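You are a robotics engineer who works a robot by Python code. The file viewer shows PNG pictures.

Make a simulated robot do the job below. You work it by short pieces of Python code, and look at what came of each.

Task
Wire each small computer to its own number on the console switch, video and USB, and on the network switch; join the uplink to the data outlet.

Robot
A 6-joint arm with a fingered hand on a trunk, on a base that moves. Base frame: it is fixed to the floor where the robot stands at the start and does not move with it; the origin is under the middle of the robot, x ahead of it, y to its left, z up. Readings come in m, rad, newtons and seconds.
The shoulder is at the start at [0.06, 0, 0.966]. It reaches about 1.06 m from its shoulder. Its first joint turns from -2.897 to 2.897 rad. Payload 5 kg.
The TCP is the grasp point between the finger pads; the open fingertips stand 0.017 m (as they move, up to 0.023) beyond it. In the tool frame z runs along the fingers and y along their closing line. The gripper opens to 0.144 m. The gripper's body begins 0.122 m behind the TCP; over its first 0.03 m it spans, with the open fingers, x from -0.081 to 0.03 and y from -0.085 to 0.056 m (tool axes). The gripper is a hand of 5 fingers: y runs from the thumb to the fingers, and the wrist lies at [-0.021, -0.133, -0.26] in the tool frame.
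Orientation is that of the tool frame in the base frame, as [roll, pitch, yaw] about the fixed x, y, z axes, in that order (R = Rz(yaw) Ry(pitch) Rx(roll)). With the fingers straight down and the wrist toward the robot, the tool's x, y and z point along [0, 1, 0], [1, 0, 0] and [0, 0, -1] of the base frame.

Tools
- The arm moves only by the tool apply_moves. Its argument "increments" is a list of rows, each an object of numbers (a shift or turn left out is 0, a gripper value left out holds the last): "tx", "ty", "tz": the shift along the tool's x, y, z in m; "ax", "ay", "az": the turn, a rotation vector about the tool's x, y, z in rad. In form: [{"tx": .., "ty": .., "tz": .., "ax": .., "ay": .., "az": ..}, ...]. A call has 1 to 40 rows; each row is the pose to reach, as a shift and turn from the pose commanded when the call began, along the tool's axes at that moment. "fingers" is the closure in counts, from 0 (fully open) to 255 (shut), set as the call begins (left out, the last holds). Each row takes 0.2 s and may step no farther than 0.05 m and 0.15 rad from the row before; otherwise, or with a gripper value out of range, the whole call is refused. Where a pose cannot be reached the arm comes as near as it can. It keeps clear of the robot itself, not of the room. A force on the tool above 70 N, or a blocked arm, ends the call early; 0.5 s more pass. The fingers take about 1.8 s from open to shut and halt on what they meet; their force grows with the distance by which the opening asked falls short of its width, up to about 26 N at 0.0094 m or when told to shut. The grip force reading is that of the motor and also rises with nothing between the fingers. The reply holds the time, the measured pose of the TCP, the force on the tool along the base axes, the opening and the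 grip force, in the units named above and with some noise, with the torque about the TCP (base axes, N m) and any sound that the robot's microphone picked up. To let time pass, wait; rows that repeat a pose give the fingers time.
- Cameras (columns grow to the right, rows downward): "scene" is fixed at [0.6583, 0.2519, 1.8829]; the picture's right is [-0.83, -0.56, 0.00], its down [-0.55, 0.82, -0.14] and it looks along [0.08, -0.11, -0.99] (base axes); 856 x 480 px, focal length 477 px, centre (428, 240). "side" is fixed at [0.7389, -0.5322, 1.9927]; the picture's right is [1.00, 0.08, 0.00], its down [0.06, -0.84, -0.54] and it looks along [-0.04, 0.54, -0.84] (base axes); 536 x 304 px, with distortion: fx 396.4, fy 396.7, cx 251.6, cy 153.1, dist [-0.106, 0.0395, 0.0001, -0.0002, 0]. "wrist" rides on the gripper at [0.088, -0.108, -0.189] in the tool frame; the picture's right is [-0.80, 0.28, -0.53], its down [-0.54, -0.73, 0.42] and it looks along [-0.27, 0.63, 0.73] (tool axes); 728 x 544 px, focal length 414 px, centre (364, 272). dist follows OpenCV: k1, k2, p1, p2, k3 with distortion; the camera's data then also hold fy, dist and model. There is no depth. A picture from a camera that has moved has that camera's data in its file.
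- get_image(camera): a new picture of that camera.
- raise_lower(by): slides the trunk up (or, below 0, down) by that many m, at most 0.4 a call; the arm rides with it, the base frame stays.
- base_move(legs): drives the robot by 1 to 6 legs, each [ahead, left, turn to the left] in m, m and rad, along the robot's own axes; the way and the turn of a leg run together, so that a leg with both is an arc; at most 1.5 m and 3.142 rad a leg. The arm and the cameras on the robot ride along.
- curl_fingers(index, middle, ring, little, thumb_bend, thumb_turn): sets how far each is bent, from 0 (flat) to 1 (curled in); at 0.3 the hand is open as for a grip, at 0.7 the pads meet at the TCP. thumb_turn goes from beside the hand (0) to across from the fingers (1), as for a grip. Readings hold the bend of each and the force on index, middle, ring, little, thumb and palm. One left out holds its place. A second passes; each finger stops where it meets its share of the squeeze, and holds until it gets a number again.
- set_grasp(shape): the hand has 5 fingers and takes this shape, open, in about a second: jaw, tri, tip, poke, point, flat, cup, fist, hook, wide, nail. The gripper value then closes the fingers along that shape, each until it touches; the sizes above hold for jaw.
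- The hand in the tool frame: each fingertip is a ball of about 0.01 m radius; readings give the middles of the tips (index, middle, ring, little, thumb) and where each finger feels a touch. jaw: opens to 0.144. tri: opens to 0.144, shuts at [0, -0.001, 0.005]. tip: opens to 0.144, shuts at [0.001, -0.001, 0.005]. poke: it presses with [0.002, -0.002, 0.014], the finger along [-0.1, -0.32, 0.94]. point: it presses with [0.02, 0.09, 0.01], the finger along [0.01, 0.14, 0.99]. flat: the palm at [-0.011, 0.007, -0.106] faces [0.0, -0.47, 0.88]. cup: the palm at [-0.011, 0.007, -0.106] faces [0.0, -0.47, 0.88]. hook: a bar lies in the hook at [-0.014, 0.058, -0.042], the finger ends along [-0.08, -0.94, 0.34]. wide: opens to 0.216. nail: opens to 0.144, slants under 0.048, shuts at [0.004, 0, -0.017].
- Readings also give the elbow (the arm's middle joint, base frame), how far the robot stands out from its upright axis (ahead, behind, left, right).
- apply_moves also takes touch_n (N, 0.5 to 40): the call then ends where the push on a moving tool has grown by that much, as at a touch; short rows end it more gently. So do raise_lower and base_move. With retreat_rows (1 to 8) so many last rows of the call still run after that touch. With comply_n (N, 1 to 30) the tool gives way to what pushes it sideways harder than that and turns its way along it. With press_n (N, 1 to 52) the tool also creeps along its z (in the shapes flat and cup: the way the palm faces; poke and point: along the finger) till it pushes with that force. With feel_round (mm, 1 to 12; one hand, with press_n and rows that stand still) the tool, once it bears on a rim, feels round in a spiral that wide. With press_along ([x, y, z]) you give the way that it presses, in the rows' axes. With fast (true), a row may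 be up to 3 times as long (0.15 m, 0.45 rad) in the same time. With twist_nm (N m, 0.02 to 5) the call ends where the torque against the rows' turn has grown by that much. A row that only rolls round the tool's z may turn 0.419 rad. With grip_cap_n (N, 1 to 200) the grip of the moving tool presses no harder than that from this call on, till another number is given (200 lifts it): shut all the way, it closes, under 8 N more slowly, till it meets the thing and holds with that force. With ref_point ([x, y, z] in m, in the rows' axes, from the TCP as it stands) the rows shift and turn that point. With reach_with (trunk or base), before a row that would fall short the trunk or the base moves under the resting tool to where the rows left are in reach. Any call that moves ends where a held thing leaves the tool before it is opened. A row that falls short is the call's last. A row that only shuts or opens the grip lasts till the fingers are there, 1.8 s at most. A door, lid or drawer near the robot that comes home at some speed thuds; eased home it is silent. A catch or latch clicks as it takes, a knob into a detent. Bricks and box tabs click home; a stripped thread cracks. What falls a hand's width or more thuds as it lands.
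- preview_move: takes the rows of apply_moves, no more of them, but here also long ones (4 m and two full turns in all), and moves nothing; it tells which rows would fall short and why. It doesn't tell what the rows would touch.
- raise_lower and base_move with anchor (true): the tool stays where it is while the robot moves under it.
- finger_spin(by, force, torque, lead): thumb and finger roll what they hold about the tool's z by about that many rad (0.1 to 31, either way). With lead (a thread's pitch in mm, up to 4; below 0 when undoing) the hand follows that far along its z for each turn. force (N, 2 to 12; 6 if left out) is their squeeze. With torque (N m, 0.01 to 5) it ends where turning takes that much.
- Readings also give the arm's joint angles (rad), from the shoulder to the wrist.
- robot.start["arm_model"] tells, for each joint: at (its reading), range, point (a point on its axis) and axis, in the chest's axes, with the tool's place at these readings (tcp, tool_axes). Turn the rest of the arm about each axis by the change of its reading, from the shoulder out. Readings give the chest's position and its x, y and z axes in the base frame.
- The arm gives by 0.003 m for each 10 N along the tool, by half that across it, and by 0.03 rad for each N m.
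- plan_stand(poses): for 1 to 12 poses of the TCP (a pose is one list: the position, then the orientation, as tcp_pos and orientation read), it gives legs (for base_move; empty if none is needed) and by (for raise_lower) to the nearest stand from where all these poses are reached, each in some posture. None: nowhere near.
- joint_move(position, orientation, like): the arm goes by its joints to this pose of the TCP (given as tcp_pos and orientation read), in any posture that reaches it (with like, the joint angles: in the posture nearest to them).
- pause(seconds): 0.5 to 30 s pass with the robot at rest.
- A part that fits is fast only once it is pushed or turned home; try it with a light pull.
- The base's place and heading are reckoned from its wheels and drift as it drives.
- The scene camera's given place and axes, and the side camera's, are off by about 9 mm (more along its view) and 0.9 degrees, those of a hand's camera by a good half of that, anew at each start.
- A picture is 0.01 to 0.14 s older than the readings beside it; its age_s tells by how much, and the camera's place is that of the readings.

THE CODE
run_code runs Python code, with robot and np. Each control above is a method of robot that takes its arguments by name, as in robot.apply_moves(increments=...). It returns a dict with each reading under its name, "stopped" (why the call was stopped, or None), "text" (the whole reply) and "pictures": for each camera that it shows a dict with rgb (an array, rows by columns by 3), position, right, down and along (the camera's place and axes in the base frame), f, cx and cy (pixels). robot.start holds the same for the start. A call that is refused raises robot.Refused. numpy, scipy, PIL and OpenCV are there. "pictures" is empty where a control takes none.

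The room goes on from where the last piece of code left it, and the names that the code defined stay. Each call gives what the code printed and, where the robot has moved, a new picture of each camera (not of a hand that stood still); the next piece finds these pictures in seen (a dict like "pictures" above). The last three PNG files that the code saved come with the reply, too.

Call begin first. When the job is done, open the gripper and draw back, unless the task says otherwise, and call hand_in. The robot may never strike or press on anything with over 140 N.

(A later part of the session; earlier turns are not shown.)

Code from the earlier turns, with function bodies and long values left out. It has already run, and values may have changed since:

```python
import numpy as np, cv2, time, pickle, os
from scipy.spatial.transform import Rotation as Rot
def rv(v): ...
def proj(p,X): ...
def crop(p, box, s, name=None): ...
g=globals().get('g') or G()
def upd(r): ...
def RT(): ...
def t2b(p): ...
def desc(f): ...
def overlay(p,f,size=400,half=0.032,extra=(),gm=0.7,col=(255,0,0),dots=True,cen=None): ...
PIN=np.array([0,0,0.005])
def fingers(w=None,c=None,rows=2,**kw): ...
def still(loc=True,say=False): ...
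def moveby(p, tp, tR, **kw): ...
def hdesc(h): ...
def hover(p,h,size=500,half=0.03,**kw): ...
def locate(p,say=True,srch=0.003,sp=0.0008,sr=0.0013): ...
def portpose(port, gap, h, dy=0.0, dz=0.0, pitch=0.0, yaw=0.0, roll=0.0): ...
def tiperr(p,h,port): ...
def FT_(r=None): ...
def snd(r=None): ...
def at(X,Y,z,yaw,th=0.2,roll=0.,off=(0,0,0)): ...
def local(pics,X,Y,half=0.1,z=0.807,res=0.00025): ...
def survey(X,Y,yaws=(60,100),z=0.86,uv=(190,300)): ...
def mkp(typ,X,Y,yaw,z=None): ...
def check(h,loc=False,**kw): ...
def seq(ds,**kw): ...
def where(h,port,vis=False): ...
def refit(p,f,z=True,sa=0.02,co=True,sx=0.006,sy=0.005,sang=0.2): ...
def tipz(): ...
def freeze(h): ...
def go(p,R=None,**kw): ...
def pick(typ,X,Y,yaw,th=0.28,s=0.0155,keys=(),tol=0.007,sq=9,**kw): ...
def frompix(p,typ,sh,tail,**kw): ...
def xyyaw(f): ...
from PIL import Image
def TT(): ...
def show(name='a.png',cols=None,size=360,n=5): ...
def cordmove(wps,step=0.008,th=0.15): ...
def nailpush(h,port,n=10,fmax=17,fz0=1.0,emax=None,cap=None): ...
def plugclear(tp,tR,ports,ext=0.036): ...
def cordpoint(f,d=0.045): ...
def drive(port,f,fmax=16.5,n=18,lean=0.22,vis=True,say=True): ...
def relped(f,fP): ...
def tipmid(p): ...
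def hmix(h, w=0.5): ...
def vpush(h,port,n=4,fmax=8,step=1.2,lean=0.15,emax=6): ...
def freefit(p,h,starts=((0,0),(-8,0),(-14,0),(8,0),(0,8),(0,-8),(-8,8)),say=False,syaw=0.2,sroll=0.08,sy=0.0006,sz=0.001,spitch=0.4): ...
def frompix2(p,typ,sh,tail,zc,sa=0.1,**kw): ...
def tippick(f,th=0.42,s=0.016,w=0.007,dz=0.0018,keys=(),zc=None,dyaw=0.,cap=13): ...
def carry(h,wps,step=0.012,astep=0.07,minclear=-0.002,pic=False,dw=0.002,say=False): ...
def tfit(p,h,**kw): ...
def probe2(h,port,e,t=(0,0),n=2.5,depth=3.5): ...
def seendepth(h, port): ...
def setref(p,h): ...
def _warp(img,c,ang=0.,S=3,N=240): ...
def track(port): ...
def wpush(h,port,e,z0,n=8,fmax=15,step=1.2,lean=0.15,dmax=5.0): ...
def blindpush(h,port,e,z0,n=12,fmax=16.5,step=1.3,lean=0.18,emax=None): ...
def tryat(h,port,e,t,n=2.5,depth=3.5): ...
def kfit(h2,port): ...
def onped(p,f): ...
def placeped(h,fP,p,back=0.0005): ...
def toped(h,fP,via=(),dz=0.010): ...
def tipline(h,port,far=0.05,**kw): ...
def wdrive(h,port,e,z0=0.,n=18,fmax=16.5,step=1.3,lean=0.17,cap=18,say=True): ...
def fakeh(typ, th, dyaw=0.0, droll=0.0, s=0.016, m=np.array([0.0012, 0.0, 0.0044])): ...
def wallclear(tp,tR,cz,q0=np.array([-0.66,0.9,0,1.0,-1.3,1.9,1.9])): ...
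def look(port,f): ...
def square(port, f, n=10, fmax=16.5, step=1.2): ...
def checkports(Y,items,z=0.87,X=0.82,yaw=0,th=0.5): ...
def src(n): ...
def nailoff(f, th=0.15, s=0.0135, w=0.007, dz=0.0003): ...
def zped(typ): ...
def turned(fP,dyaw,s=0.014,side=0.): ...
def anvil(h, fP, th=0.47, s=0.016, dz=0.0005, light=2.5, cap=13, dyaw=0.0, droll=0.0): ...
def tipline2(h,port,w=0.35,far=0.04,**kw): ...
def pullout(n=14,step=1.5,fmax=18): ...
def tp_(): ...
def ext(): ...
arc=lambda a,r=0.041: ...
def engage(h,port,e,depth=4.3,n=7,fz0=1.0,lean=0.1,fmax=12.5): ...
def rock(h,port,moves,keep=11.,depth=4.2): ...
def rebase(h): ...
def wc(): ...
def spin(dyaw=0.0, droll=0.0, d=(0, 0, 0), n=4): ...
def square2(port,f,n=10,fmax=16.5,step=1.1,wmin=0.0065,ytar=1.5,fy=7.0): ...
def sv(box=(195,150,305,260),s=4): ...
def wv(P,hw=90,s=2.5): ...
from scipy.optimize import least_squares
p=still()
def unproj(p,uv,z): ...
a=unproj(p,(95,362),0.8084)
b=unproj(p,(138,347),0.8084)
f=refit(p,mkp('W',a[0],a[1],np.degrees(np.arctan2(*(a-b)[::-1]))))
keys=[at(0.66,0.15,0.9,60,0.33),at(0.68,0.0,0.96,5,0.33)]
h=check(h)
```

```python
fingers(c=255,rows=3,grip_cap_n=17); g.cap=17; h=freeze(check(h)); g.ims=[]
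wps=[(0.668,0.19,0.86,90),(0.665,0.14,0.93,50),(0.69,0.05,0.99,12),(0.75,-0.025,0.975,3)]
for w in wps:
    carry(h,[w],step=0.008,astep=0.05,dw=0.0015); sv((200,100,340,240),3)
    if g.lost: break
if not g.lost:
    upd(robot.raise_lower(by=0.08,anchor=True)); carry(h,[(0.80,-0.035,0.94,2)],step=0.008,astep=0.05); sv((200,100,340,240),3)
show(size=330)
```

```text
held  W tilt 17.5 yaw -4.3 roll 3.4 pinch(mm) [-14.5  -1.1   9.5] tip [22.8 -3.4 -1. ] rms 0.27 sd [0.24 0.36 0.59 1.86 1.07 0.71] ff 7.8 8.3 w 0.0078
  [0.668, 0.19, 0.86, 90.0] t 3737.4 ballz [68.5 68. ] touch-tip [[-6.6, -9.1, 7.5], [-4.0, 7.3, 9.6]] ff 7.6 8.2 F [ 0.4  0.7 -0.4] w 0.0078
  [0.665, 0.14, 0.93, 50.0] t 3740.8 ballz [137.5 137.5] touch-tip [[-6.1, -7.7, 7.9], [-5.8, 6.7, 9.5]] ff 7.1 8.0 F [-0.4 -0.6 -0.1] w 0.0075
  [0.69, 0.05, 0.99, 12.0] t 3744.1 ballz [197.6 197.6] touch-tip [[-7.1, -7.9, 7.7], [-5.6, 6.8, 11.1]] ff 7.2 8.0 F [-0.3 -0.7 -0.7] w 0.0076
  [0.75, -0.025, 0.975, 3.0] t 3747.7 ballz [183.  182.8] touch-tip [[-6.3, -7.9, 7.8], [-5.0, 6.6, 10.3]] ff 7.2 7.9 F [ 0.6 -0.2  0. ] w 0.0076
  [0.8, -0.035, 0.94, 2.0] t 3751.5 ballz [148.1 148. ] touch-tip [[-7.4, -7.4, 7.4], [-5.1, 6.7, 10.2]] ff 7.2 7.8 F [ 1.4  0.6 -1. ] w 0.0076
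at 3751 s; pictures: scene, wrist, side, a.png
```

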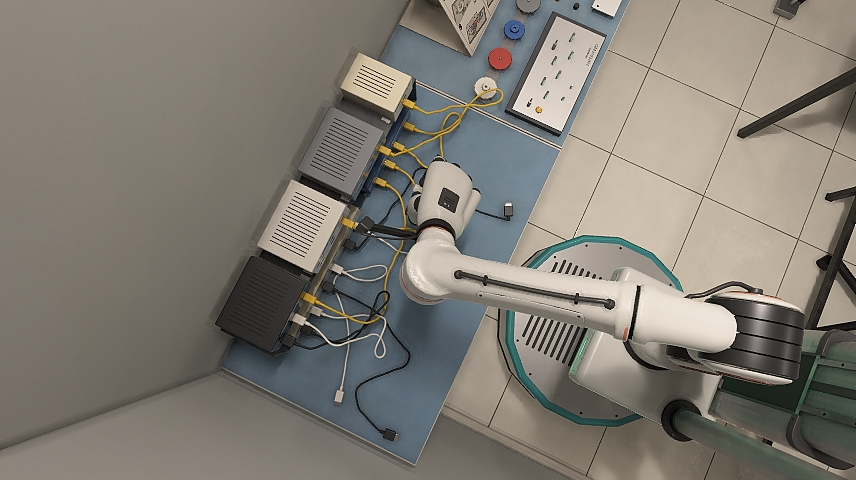

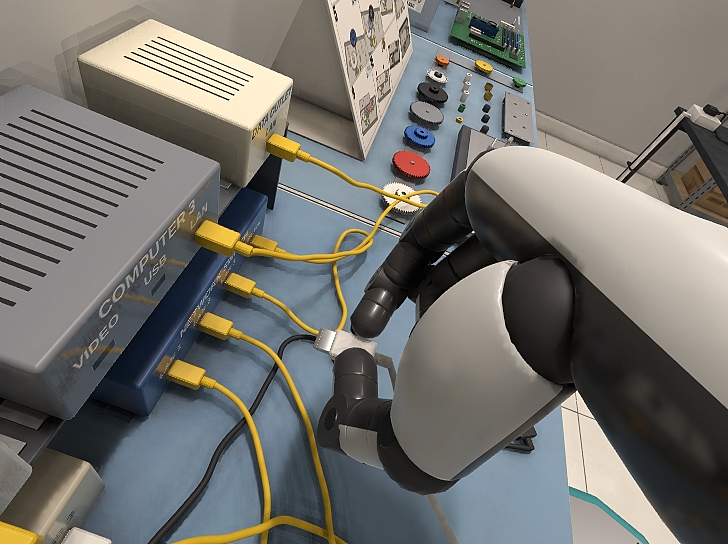

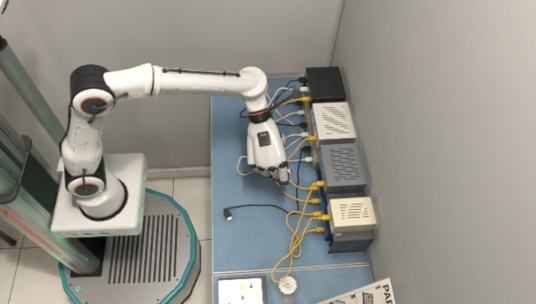

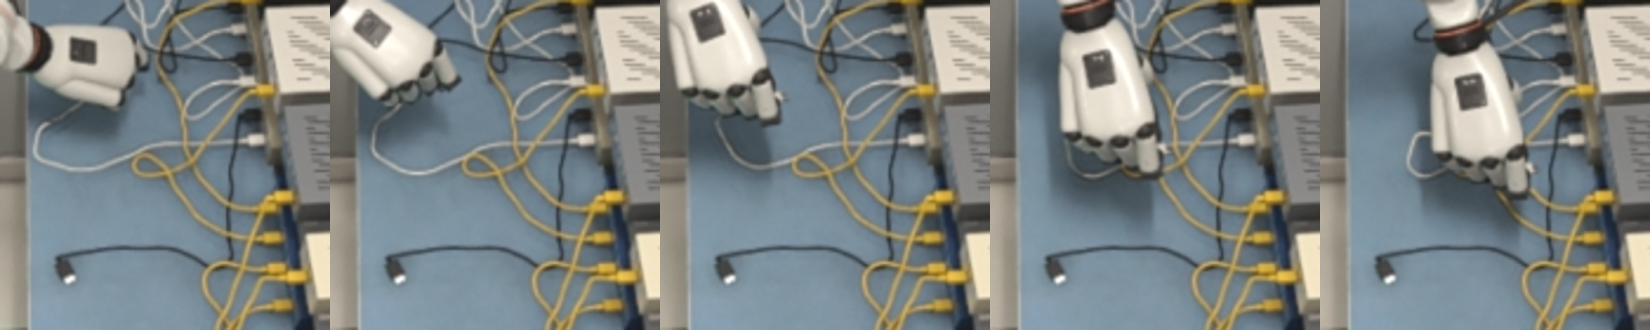

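```python
port='C3U'; g.ims=[]
hm,e=tipline2(h,port,w=0.5)
e,e2=tryat(hm,port,e,(0,0))
show(size=450)
```

```text
far  W tilt 17.2 yaw -5.3 roll 2.5 pinch(mm) [-14.6  -1.1  10.5] tip [22.7 -3.8 -0.1] rms 0.6
line W tilt 16.5 yaw -5.8 roll 2.2 pinch(mm) [-14.6  -1.2  10.4] tip [22.8 -4.  -0.4] rms 0.7 
 use W tilt 17.2 yaw -4.9 roll 2.9 pinch(mm) [-14.7  -1.4  10.1] tip [22.8 -4.  -0.4] [-13.8   0.2  -0.3] [0.  0.  0.2] t 3756.1 ballz [139.4 139.3] touch-tip [[-6.4, -8.3, 8.0], [-5.0, 8.3, 10.0]] ff 6.8 7.5 F [-0.2 -0.4 -0.3] w 0.0076
  near [-5.7 -0.4 -0.4] [ 0.  -0.1 -0.2] (13, 0.16, array([-0.2, -0.9, -0.2, -0.2,  0.1, -0.8]))
  near [-4.7  0.2  0.6] [-0.  -0.1 -0.2] (13, 0.18, array([-0.6, -0.6,  0.4, -0.3,  0.3, -0. ]))
  try (0, 0) stop [-0.1 -0.4 -0.3] F [-1.9  0.  -0.4] Ty -0.02 ff 6.9 w 0.0085 
    on [0.5 0.1 0. ] F [-2.5 -0.2  0.2] Ty 0.01 ff 13.1 w 0.0082 
    on [ 1.1 -0.4  0.2] F [-4.7 -0.6  0.4] Ty -0.01 ff 14.5 w 0.0082 
     seen [ 1.1 -0.   0. ] turn -2.0 match 0.85 [ 0.03 -0.01  0.  ]
at 3765 s; pictures: scene, wrist, side, a.png
```

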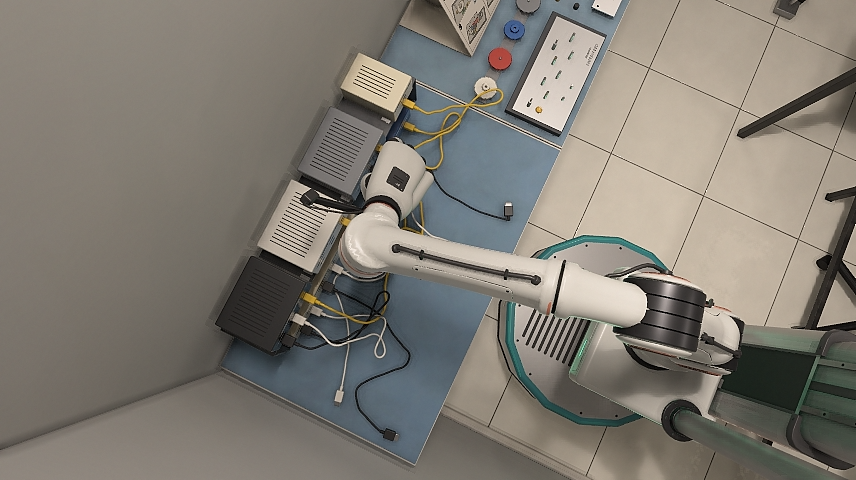

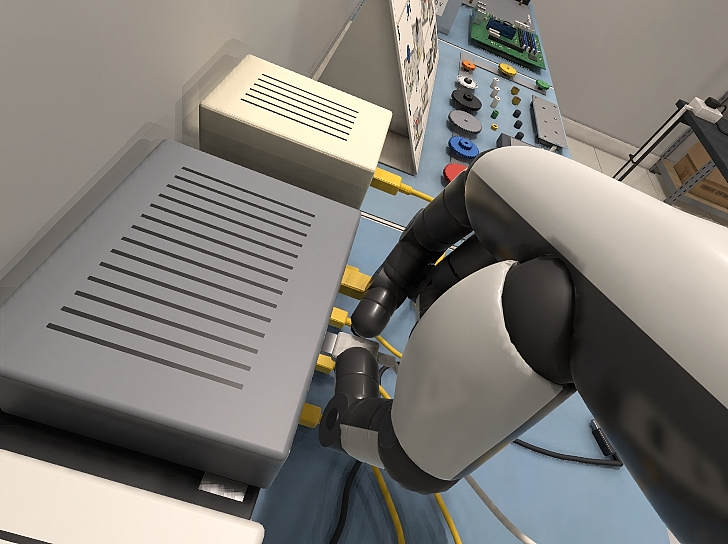

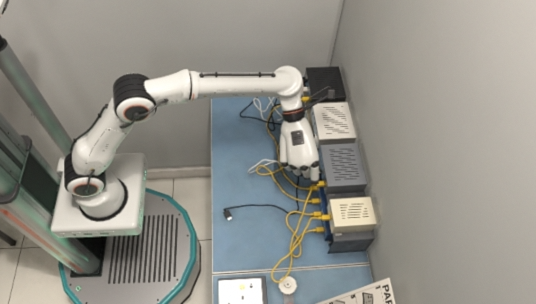

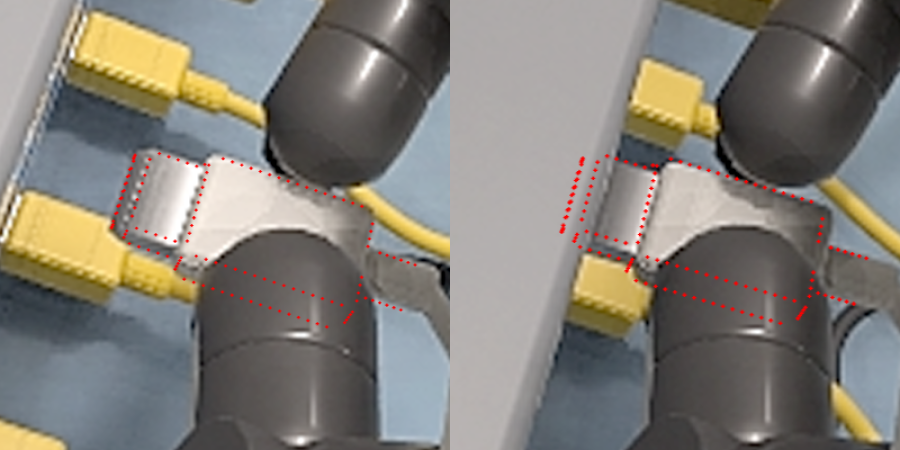

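```python
print(src('probe2')); print(src('track'))
e,e2=engage(hm,port,e,depth=5.0,n=3,fmax=7.5)
show(size=450)
```

```text
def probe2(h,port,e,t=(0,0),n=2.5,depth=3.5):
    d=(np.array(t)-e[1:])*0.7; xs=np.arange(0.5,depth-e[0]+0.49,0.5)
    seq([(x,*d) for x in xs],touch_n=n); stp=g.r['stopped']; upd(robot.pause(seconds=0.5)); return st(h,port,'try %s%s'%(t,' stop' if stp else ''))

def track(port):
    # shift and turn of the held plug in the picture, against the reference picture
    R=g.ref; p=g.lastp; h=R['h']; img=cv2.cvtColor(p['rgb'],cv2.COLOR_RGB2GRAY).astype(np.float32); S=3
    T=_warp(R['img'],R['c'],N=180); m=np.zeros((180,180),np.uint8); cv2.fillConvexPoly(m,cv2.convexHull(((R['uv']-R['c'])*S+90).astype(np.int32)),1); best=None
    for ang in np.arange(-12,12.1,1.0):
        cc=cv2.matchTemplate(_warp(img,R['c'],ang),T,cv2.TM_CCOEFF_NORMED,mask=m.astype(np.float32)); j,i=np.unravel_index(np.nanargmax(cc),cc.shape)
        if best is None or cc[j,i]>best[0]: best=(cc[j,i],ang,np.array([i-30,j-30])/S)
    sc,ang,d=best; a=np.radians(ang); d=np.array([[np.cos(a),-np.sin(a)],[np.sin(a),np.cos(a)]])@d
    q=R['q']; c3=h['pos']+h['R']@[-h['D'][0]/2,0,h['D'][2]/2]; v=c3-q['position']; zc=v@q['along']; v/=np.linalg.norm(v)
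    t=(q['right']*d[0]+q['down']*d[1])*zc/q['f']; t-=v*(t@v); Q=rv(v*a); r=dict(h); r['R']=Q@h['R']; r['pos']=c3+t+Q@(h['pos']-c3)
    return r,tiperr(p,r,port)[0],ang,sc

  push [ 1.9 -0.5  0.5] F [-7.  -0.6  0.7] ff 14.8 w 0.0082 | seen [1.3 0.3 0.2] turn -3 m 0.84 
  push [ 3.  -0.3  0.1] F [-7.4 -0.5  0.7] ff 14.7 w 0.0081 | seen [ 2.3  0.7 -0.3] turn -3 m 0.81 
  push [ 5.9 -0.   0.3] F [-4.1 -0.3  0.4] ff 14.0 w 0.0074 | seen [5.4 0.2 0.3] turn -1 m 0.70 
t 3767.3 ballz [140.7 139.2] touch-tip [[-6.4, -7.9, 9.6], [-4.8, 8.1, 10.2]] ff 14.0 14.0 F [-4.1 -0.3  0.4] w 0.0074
at 3767 s; pictures: scene, wrist, side, a.png
```

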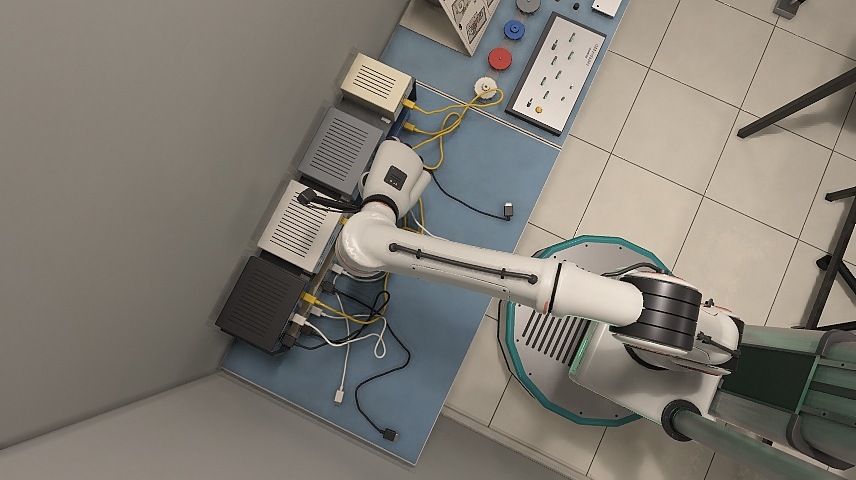

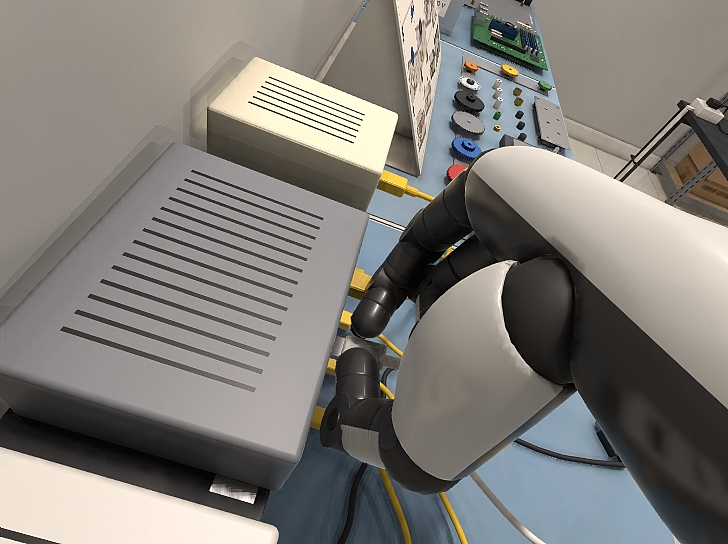

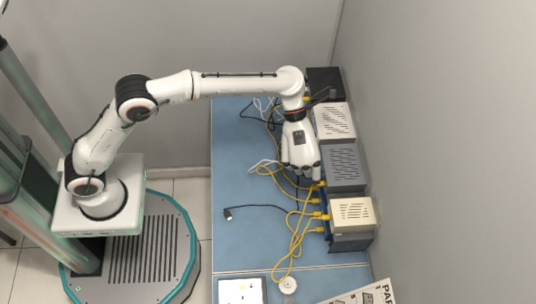

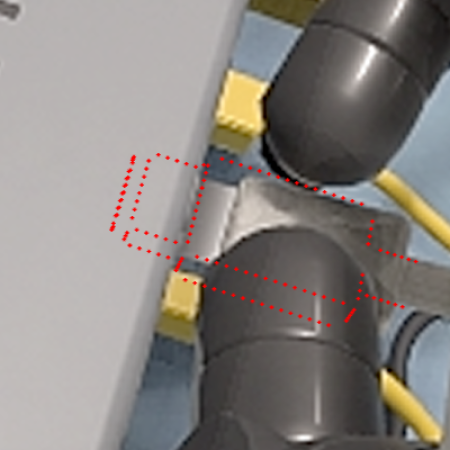

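```python
g.ims=[]
seq([(-1.5,0,0)]*3); print(tipz())
seq([(-3,0,0),(-6,0,0),(-9,0,0),(-12,0,0),(-12,0,0)]); print(tipz())
p=still(); g.ims.append(hover(p,hm))
print(src('tfit'))
h2=dict(hm); h2['pos']=hm['pos']-hm['R'][:,0]*0.004; h2.pop('h0',None); h2=freeze(h2)
h3=tfit(p,h2); print(hdesc(h3)); g.ims.append(hover(p,h3))
g.ims.append(crop(p,(290,300,420,400),4))
show(size=450)
```

```text
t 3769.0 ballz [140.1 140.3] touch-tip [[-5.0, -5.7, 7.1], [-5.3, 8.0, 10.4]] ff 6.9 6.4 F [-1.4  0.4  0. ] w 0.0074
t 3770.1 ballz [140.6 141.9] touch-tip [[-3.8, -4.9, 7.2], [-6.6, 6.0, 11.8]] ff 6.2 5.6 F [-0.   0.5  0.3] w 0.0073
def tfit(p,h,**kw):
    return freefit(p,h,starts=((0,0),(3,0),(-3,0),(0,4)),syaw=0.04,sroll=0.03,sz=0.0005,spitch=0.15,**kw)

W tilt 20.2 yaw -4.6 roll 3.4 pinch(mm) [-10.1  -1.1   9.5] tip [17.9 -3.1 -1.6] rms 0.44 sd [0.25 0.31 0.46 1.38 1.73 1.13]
at 3771 s; pictures: scene, wrist, side, a.png
```

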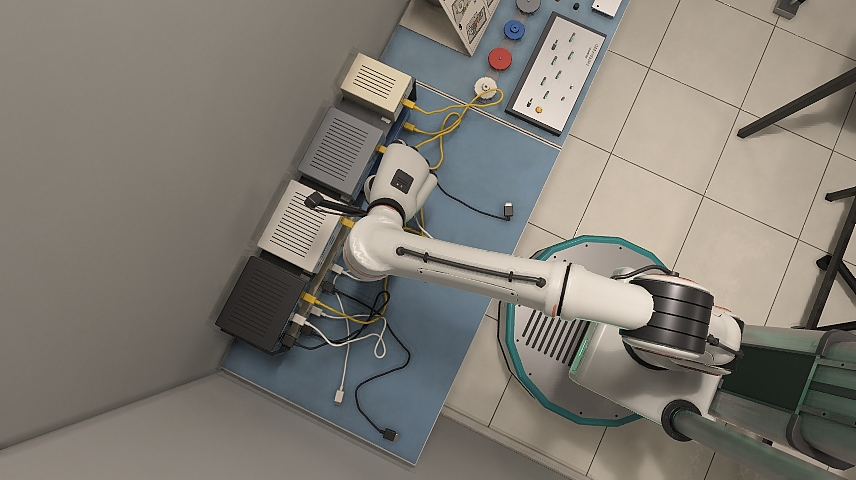

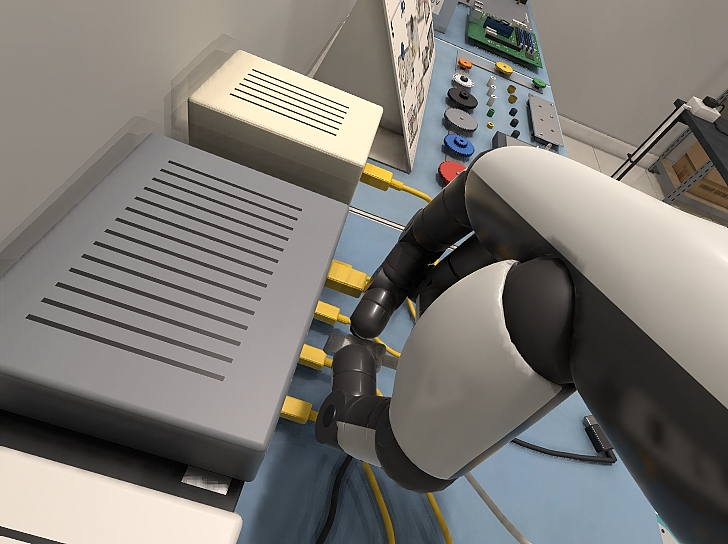

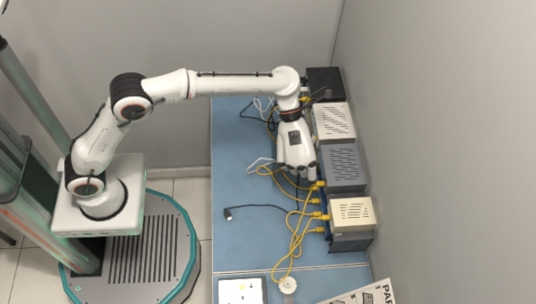

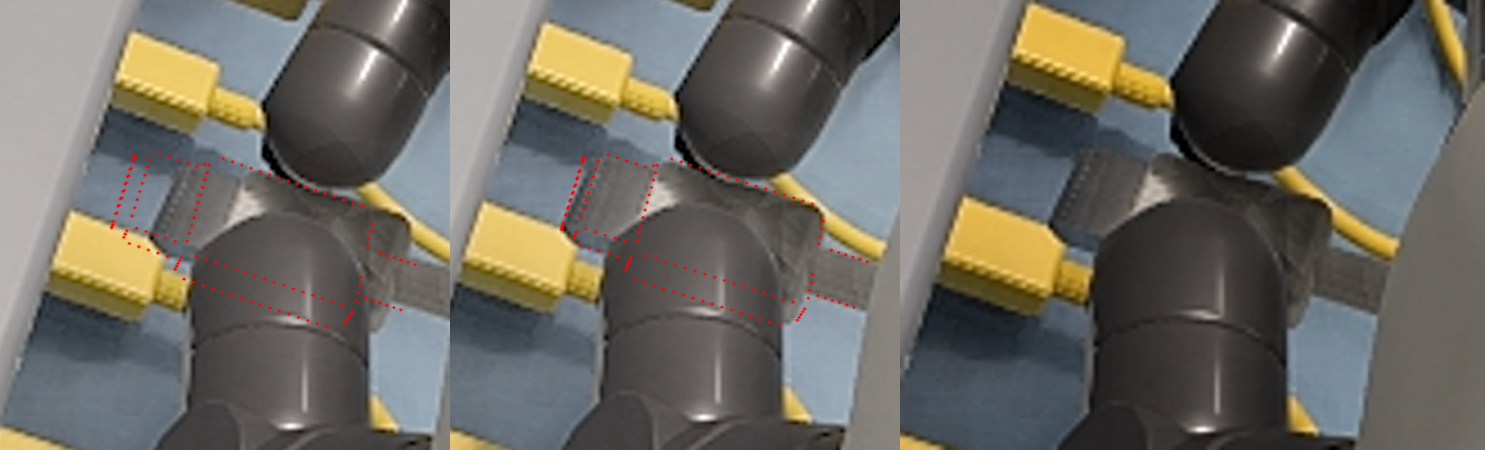

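```python
print(src('hmix')); print(src('st')); print(src('hdesc'))
g.ims=[]
h=freeze(h3)
go(*portpose(port,0.05,h),step=0.006,astep=0.05,minclear=-0.012,say=False)
p=still(); h4=tfit(p,h); print(hdesc(h4)); g.ims.append(hover(p,h4)); g.ims.append(crop(p,(290,300,420,400),4))
show(size=450)
```

```text
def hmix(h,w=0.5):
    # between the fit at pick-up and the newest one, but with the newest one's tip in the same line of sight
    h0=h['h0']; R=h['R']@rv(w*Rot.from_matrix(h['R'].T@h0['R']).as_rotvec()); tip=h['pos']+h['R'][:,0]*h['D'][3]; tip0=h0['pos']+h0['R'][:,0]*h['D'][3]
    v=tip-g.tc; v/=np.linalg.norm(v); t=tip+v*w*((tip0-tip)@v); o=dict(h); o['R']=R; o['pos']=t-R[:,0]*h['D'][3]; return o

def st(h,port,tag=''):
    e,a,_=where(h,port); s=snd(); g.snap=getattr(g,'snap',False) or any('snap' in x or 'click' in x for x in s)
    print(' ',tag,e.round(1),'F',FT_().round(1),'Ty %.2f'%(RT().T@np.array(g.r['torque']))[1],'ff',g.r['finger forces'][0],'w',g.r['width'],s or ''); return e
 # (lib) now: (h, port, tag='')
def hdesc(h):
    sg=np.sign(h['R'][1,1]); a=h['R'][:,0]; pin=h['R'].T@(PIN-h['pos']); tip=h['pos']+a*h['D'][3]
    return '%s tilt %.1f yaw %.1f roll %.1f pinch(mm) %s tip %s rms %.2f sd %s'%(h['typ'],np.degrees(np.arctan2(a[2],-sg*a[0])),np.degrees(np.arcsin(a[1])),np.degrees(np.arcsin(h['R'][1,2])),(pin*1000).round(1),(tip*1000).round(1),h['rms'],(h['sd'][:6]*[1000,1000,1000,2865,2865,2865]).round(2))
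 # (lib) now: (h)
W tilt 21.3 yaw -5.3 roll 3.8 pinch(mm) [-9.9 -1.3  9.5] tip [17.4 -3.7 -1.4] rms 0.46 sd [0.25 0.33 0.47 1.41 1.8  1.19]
at 3773 s; pictures: scene, wrist, side, a.png
```

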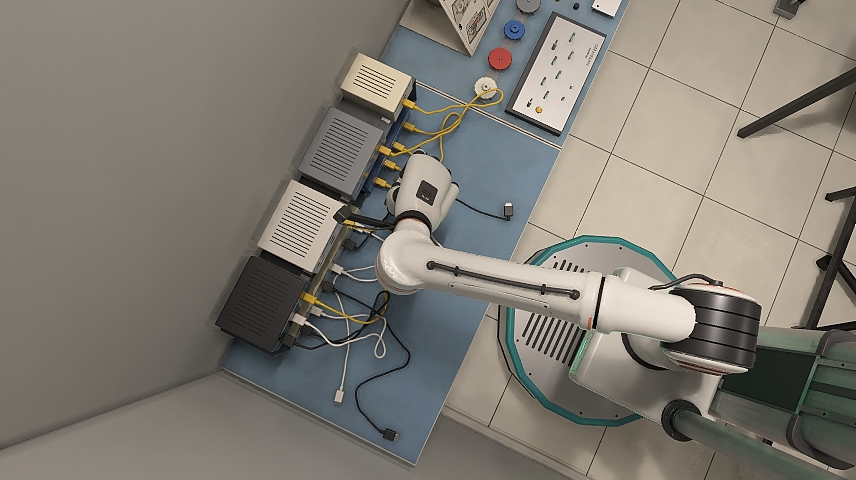

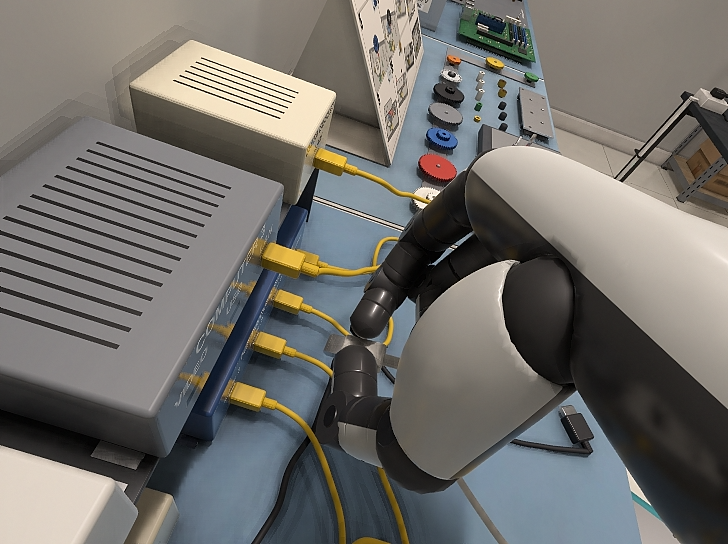

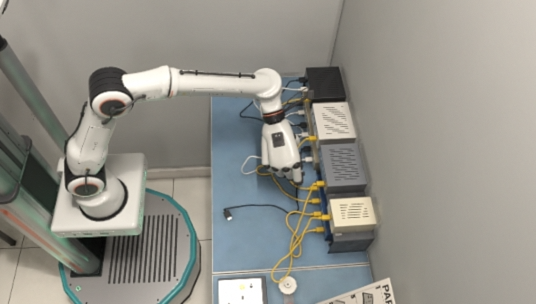

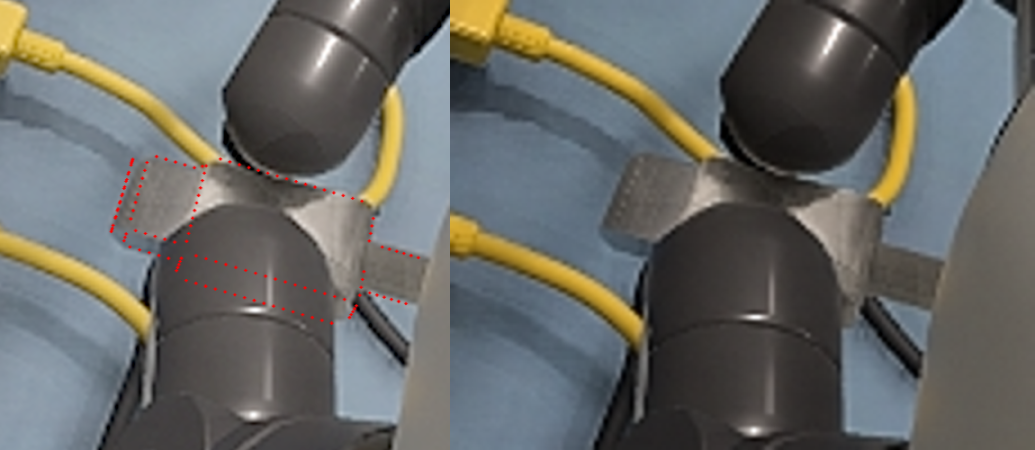

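```python
for n in ['anvil','nailoff','fakeh','shape','fingers','pressdown','hunt','wdrive']:
    try: print(src(n))
    except Exception as ex: print(n,ex)
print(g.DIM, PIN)
```

```text
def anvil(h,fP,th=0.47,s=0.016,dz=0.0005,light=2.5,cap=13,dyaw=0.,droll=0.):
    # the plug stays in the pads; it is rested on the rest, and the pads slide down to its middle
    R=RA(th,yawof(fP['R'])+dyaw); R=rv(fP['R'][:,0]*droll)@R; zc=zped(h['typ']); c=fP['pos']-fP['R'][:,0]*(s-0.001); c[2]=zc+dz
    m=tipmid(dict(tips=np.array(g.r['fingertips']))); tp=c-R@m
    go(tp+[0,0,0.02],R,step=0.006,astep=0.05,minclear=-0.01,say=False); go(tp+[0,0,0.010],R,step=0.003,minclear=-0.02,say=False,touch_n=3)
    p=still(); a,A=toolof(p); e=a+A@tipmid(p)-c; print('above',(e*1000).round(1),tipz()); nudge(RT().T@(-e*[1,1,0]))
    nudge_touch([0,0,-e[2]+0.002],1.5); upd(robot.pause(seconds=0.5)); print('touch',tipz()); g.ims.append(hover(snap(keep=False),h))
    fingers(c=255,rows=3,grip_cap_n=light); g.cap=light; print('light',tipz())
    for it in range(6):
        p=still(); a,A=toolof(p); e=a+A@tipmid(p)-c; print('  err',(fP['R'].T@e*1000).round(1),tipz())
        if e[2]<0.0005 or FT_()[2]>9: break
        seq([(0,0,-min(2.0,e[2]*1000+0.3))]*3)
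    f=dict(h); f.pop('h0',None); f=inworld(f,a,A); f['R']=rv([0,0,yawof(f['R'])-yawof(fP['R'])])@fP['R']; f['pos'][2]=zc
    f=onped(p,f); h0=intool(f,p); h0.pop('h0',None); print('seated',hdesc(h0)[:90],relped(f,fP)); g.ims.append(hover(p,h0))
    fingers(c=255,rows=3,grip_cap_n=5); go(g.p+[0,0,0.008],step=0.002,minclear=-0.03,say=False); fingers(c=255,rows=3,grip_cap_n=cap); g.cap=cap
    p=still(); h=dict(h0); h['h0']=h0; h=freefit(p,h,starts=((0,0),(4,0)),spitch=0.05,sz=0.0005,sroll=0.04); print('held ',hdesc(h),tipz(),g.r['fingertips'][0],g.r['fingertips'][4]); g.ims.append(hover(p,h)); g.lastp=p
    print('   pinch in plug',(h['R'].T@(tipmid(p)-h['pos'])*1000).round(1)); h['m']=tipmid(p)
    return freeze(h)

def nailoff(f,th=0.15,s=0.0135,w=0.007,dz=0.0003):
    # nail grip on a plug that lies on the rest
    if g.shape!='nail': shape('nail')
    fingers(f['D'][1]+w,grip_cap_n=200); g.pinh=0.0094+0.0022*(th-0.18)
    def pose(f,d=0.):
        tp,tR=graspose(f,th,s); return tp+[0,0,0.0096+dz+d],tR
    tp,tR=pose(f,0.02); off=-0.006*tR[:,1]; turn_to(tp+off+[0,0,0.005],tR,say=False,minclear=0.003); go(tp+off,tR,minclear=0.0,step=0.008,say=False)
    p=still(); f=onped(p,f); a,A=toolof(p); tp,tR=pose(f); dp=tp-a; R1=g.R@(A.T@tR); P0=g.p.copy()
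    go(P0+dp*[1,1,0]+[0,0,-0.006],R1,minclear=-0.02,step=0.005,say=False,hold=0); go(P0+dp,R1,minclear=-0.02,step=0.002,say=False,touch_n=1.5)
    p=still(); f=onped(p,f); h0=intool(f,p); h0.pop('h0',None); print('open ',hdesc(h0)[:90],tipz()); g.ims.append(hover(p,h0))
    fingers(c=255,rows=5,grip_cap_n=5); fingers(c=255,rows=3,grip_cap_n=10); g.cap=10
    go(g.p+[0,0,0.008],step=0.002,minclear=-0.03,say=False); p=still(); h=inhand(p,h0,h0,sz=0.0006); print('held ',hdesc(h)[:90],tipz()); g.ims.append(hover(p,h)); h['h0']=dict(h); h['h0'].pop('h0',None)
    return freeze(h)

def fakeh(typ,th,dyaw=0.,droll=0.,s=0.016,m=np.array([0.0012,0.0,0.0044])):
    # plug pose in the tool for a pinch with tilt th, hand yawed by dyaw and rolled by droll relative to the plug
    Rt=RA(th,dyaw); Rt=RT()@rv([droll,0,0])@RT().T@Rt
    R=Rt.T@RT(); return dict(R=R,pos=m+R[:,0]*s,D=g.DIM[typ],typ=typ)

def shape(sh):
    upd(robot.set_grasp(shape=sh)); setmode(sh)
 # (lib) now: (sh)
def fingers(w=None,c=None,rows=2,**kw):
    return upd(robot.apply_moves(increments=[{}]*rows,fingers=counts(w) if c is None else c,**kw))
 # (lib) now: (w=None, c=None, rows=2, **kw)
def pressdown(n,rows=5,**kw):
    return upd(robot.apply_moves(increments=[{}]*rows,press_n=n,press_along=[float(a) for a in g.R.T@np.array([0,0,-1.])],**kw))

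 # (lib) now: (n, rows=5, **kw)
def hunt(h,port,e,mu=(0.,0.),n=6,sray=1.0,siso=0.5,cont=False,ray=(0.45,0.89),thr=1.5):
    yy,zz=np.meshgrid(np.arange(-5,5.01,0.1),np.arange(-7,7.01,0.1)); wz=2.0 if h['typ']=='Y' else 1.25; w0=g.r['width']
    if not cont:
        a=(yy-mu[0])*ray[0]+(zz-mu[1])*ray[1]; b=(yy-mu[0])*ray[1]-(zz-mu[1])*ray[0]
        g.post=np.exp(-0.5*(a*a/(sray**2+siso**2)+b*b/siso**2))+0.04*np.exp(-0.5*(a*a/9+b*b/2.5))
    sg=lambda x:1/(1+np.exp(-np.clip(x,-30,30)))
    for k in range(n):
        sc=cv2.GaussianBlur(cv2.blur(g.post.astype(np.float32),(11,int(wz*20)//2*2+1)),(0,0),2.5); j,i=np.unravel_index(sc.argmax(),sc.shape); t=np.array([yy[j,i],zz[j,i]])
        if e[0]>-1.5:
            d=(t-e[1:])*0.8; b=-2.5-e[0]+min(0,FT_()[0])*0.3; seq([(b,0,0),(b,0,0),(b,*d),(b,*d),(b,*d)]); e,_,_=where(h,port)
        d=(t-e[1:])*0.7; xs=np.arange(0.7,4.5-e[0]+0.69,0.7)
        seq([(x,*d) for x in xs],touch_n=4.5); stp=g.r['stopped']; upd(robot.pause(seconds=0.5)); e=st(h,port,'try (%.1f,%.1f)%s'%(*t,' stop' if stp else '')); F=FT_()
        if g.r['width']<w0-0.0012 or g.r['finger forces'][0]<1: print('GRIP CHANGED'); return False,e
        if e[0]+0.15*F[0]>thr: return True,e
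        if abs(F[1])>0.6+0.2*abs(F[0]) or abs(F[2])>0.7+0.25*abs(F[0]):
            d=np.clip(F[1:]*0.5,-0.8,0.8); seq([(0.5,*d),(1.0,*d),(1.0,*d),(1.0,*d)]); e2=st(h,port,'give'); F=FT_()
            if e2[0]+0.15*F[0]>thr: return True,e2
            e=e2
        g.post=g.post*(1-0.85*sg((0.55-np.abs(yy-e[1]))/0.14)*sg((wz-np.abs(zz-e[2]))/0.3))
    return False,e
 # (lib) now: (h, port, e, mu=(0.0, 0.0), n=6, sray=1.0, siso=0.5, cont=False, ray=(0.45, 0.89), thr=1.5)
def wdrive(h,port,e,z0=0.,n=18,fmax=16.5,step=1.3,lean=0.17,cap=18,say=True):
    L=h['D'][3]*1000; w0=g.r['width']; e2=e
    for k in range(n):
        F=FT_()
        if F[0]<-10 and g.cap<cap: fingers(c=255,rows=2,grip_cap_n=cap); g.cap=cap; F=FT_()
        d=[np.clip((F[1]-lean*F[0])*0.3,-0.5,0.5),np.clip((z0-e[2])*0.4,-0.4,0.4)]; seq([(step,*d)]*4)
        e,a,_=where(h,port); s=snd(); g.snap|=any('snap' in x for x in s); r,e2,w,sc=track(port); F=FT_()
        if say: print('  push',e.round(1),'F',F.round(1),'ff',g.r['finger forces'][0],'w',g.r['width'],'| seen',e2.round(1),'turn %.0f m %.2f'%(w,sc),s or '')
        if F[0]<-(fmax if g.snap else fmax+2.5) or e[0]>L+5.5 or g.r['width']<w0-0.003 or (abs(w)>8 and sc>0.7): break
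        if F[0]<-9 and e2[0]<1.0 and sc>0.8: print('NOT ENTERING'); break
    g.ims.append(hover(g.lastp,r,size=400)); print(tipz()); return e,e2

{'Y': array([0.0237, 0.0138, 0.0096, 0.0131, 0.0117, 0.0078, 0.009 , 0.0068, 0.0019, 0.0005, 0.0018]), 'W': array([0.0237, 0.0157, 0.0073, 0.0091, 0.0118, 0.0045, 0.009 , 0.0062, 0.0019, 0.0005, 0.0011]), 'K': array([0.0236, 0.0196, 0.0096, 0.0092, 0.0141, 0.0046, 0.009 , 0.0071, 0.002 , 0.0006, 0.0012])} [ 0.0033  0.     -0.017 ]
at 3773 s; pictures: none, as the robot has not moved
```

```python
g.ims=[]
hh=dict(h3); hh['pos']=0.5*(h3['pos']+h4['pos']); hh['R']=h3['R']@rv(0.5*Rot.from_matrix(h3['R'].T@h4['R']).as_rotvec()); hm=freeze(hh)
p=still(); moveby(p,*portpose(port,0.014,hm),step=0.005,astep=0.04,minclear=-0.012,touch_n=6,say=False)
p=still(); locate(p,say=False); setref(p,hm); g.ims.append(hover(p,hm)); print([x.round(1) for x in tiperr(p,hm,port)])
moveby(p,*portpose(port,0.004,hm),step=0.004,minclear=-0.014,touch_n=4,say=False)
def lightprobe(h,port,t,n=2.0,depth=3.2):
    e,_,_=where(h,port)
    if e[0]>-1.5:
        b=-2.2-e[0]+min(0,FT_()[0])*0.3; seq([(b,0,0)]*3); e,_,_=where(h,port)
    for it in range(3):
        d=np.array(t)-e[1:]
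        if abs(d[0])<0.25 and abs(d[1])<0.4: break
        seq([(min(0.7,-1.8-e[0]),*(d*0.8))]*3); upd(robot.pause(seconds=0.5)); e,_,_=where(h,port)
    e0=e.copy(); e=probe2(h,port,e,t,n,depth); print('      from',e0.round(1)); return e
e=lightprobe(hm,port,(0.6,0.6))
```

```text
[array([-14.7,   0.9,   0.5]), array([-0. , -0.3,  0.1])]
  try (0.6, 0.6) stop [1.5 1.1 0.8] F [-1.   0.2 -0.2] Ty -0.01 ff 6.3 w 0.007 
      from [-2.1  0.6  0.5]
at 3784 s; pictures: scene, wrist, side
```

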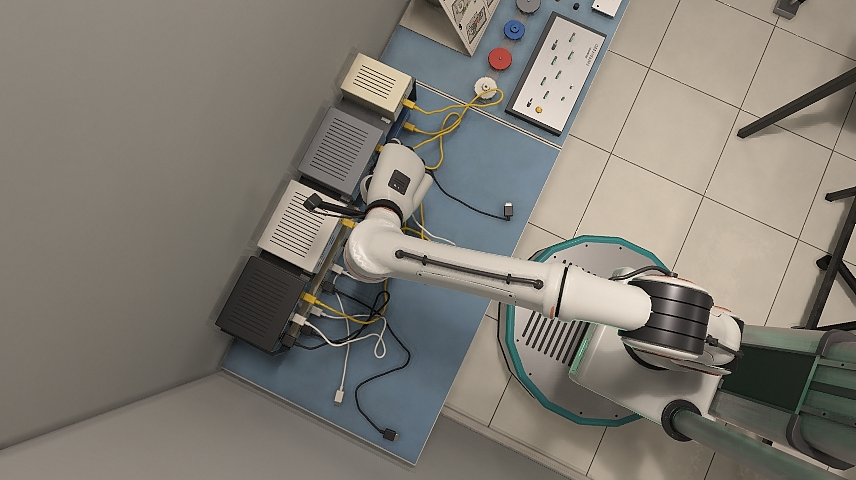

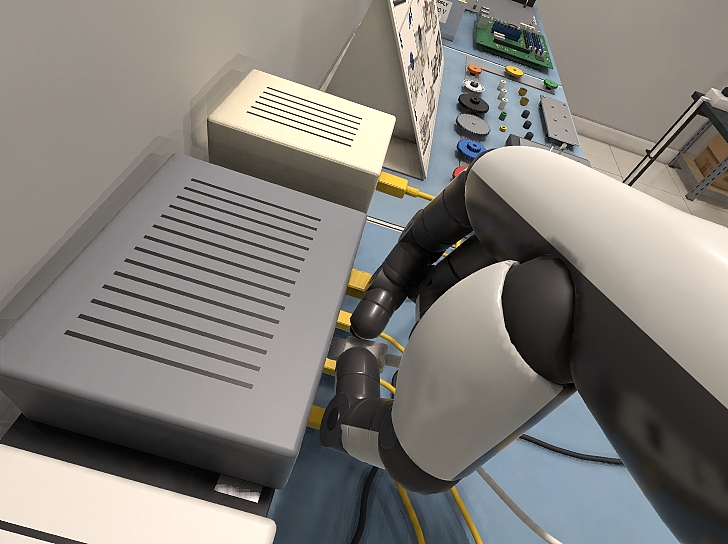

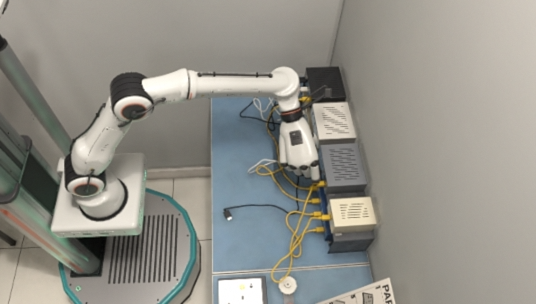

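```python
g.ims=[]
def step1(h,port,dx=1.0,dy=0.,dz=0.,fz0=0.3,pic=True):
    F=FT_(); seq([(dx,dy+np.clip(F[1]*0.25,-0.4,0.4),dz+np.clip((F[2]-fz0)*0.25,-0.4,0.4))]*4)
    e,a,_=where(h,port); r,e2,w,sc=track(port); F=FT_(); print('  push',e.round(1),'F',F.round(1),'T',TT().round(2),'ff',g.r['finger forces'][0],'w',g.r['width'],'| seen',e2.round(1),'turn %.0f m %.2f'%(w,sc),snd() or '')
    if pic: g.ims.append(hover(g.lastp,h,size=400))
    return e,e2,sc
e,e2,sc=step1(hm,port,0.8)
fingers(c=255,rows=3,grip_cap_n=23); g.cap=23; print(tipz())
for k in range(2):
    e,e2,sc=step1(hm,port,0.9)
    if FT_()[0]<-6 or sc<0.75: break
show(size=400)
```

```text
push [1.5 1.  0.8] F [-1.2  0.5  0.2] T [-0.03  0.    0.01] ff 6.3 w 0.007 | seen [1.4 1.3 0.7] turn 0 m 0.85 
t 3786.1 ballz [141.4 140.1] touch-tip [[-8.0, -5.2, 8.3], [-5.6, 8.4, 9.6]] ff 19.3 18.1 F [-2.3  0.3  0.3] w 0.005
  push [2.6 0.9 1. ] F [ 0.9 -0.3 -0.7] T [0.01 0.02 0.02] ff 0.0 w 0.0 | seen [-0.7 -5.8  5.6] turn 10 m 0.35 ['heard: thud', 'stopped in row 3: the held thing left the tool; the commanded pose is now the measured one']
at 3787 s; pictures: scene, wrist, side, a.png
```

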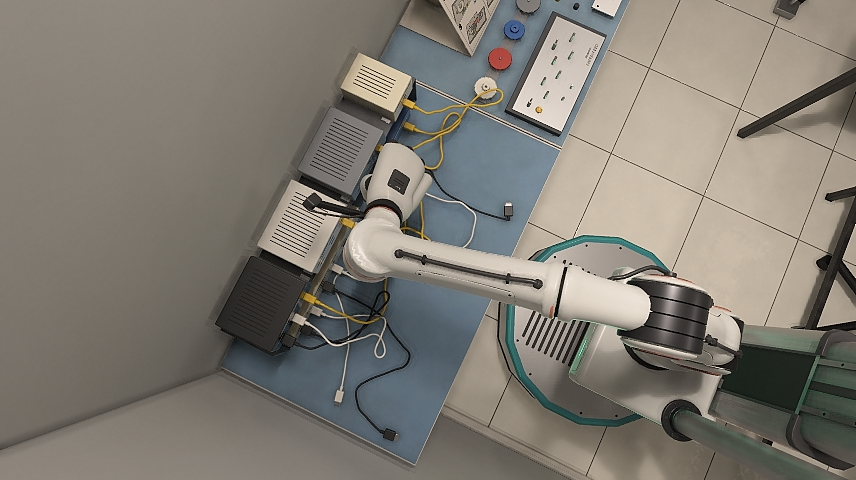

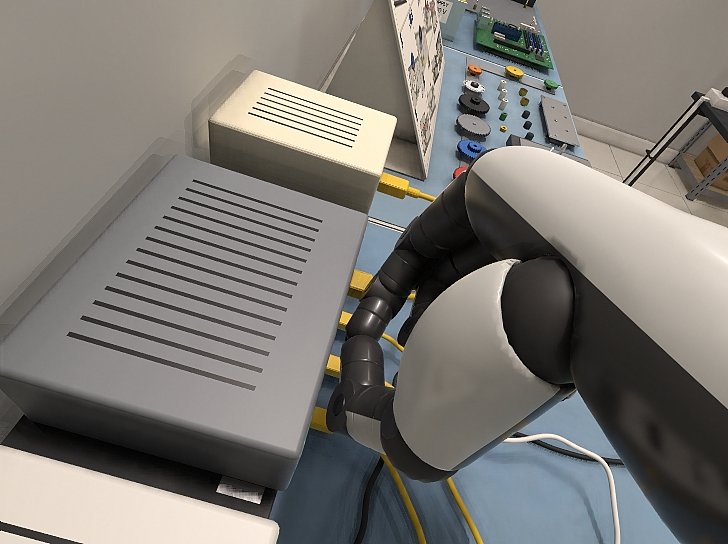

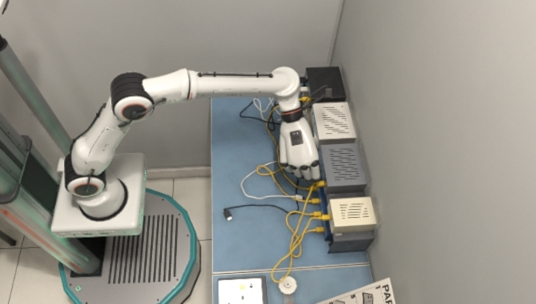

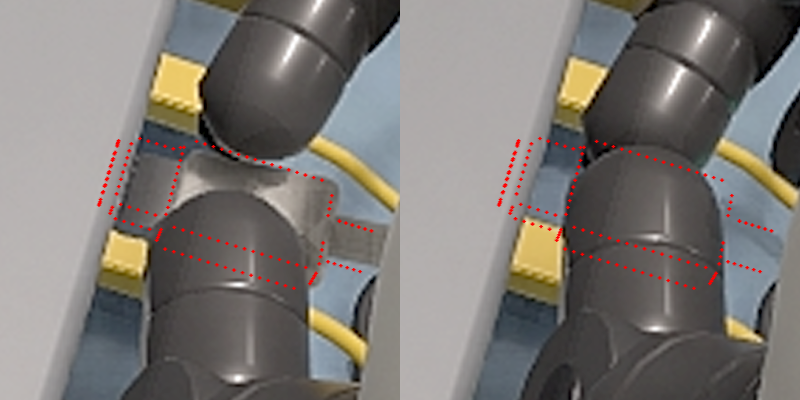

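```python
go(g.p+RT()@[-0.04,0,0.0],step=0.008,minclear=-0.015,say=False)
fingers(0.02,grip_cap_n=200)
go(g.p+RT()@[-0.07,0,0.04],step=0.01,minclear=-0.005,say=False)
ps=survey(0.80,-0.03,yaws=(50,),z=0.97)
Image.fromarray(local(ps,0.76,-0.01,half=0.14,res=0.0003)).save('a.png')
```

```text
at 3797 s; pictures: scene, wrist, side, a.png
```

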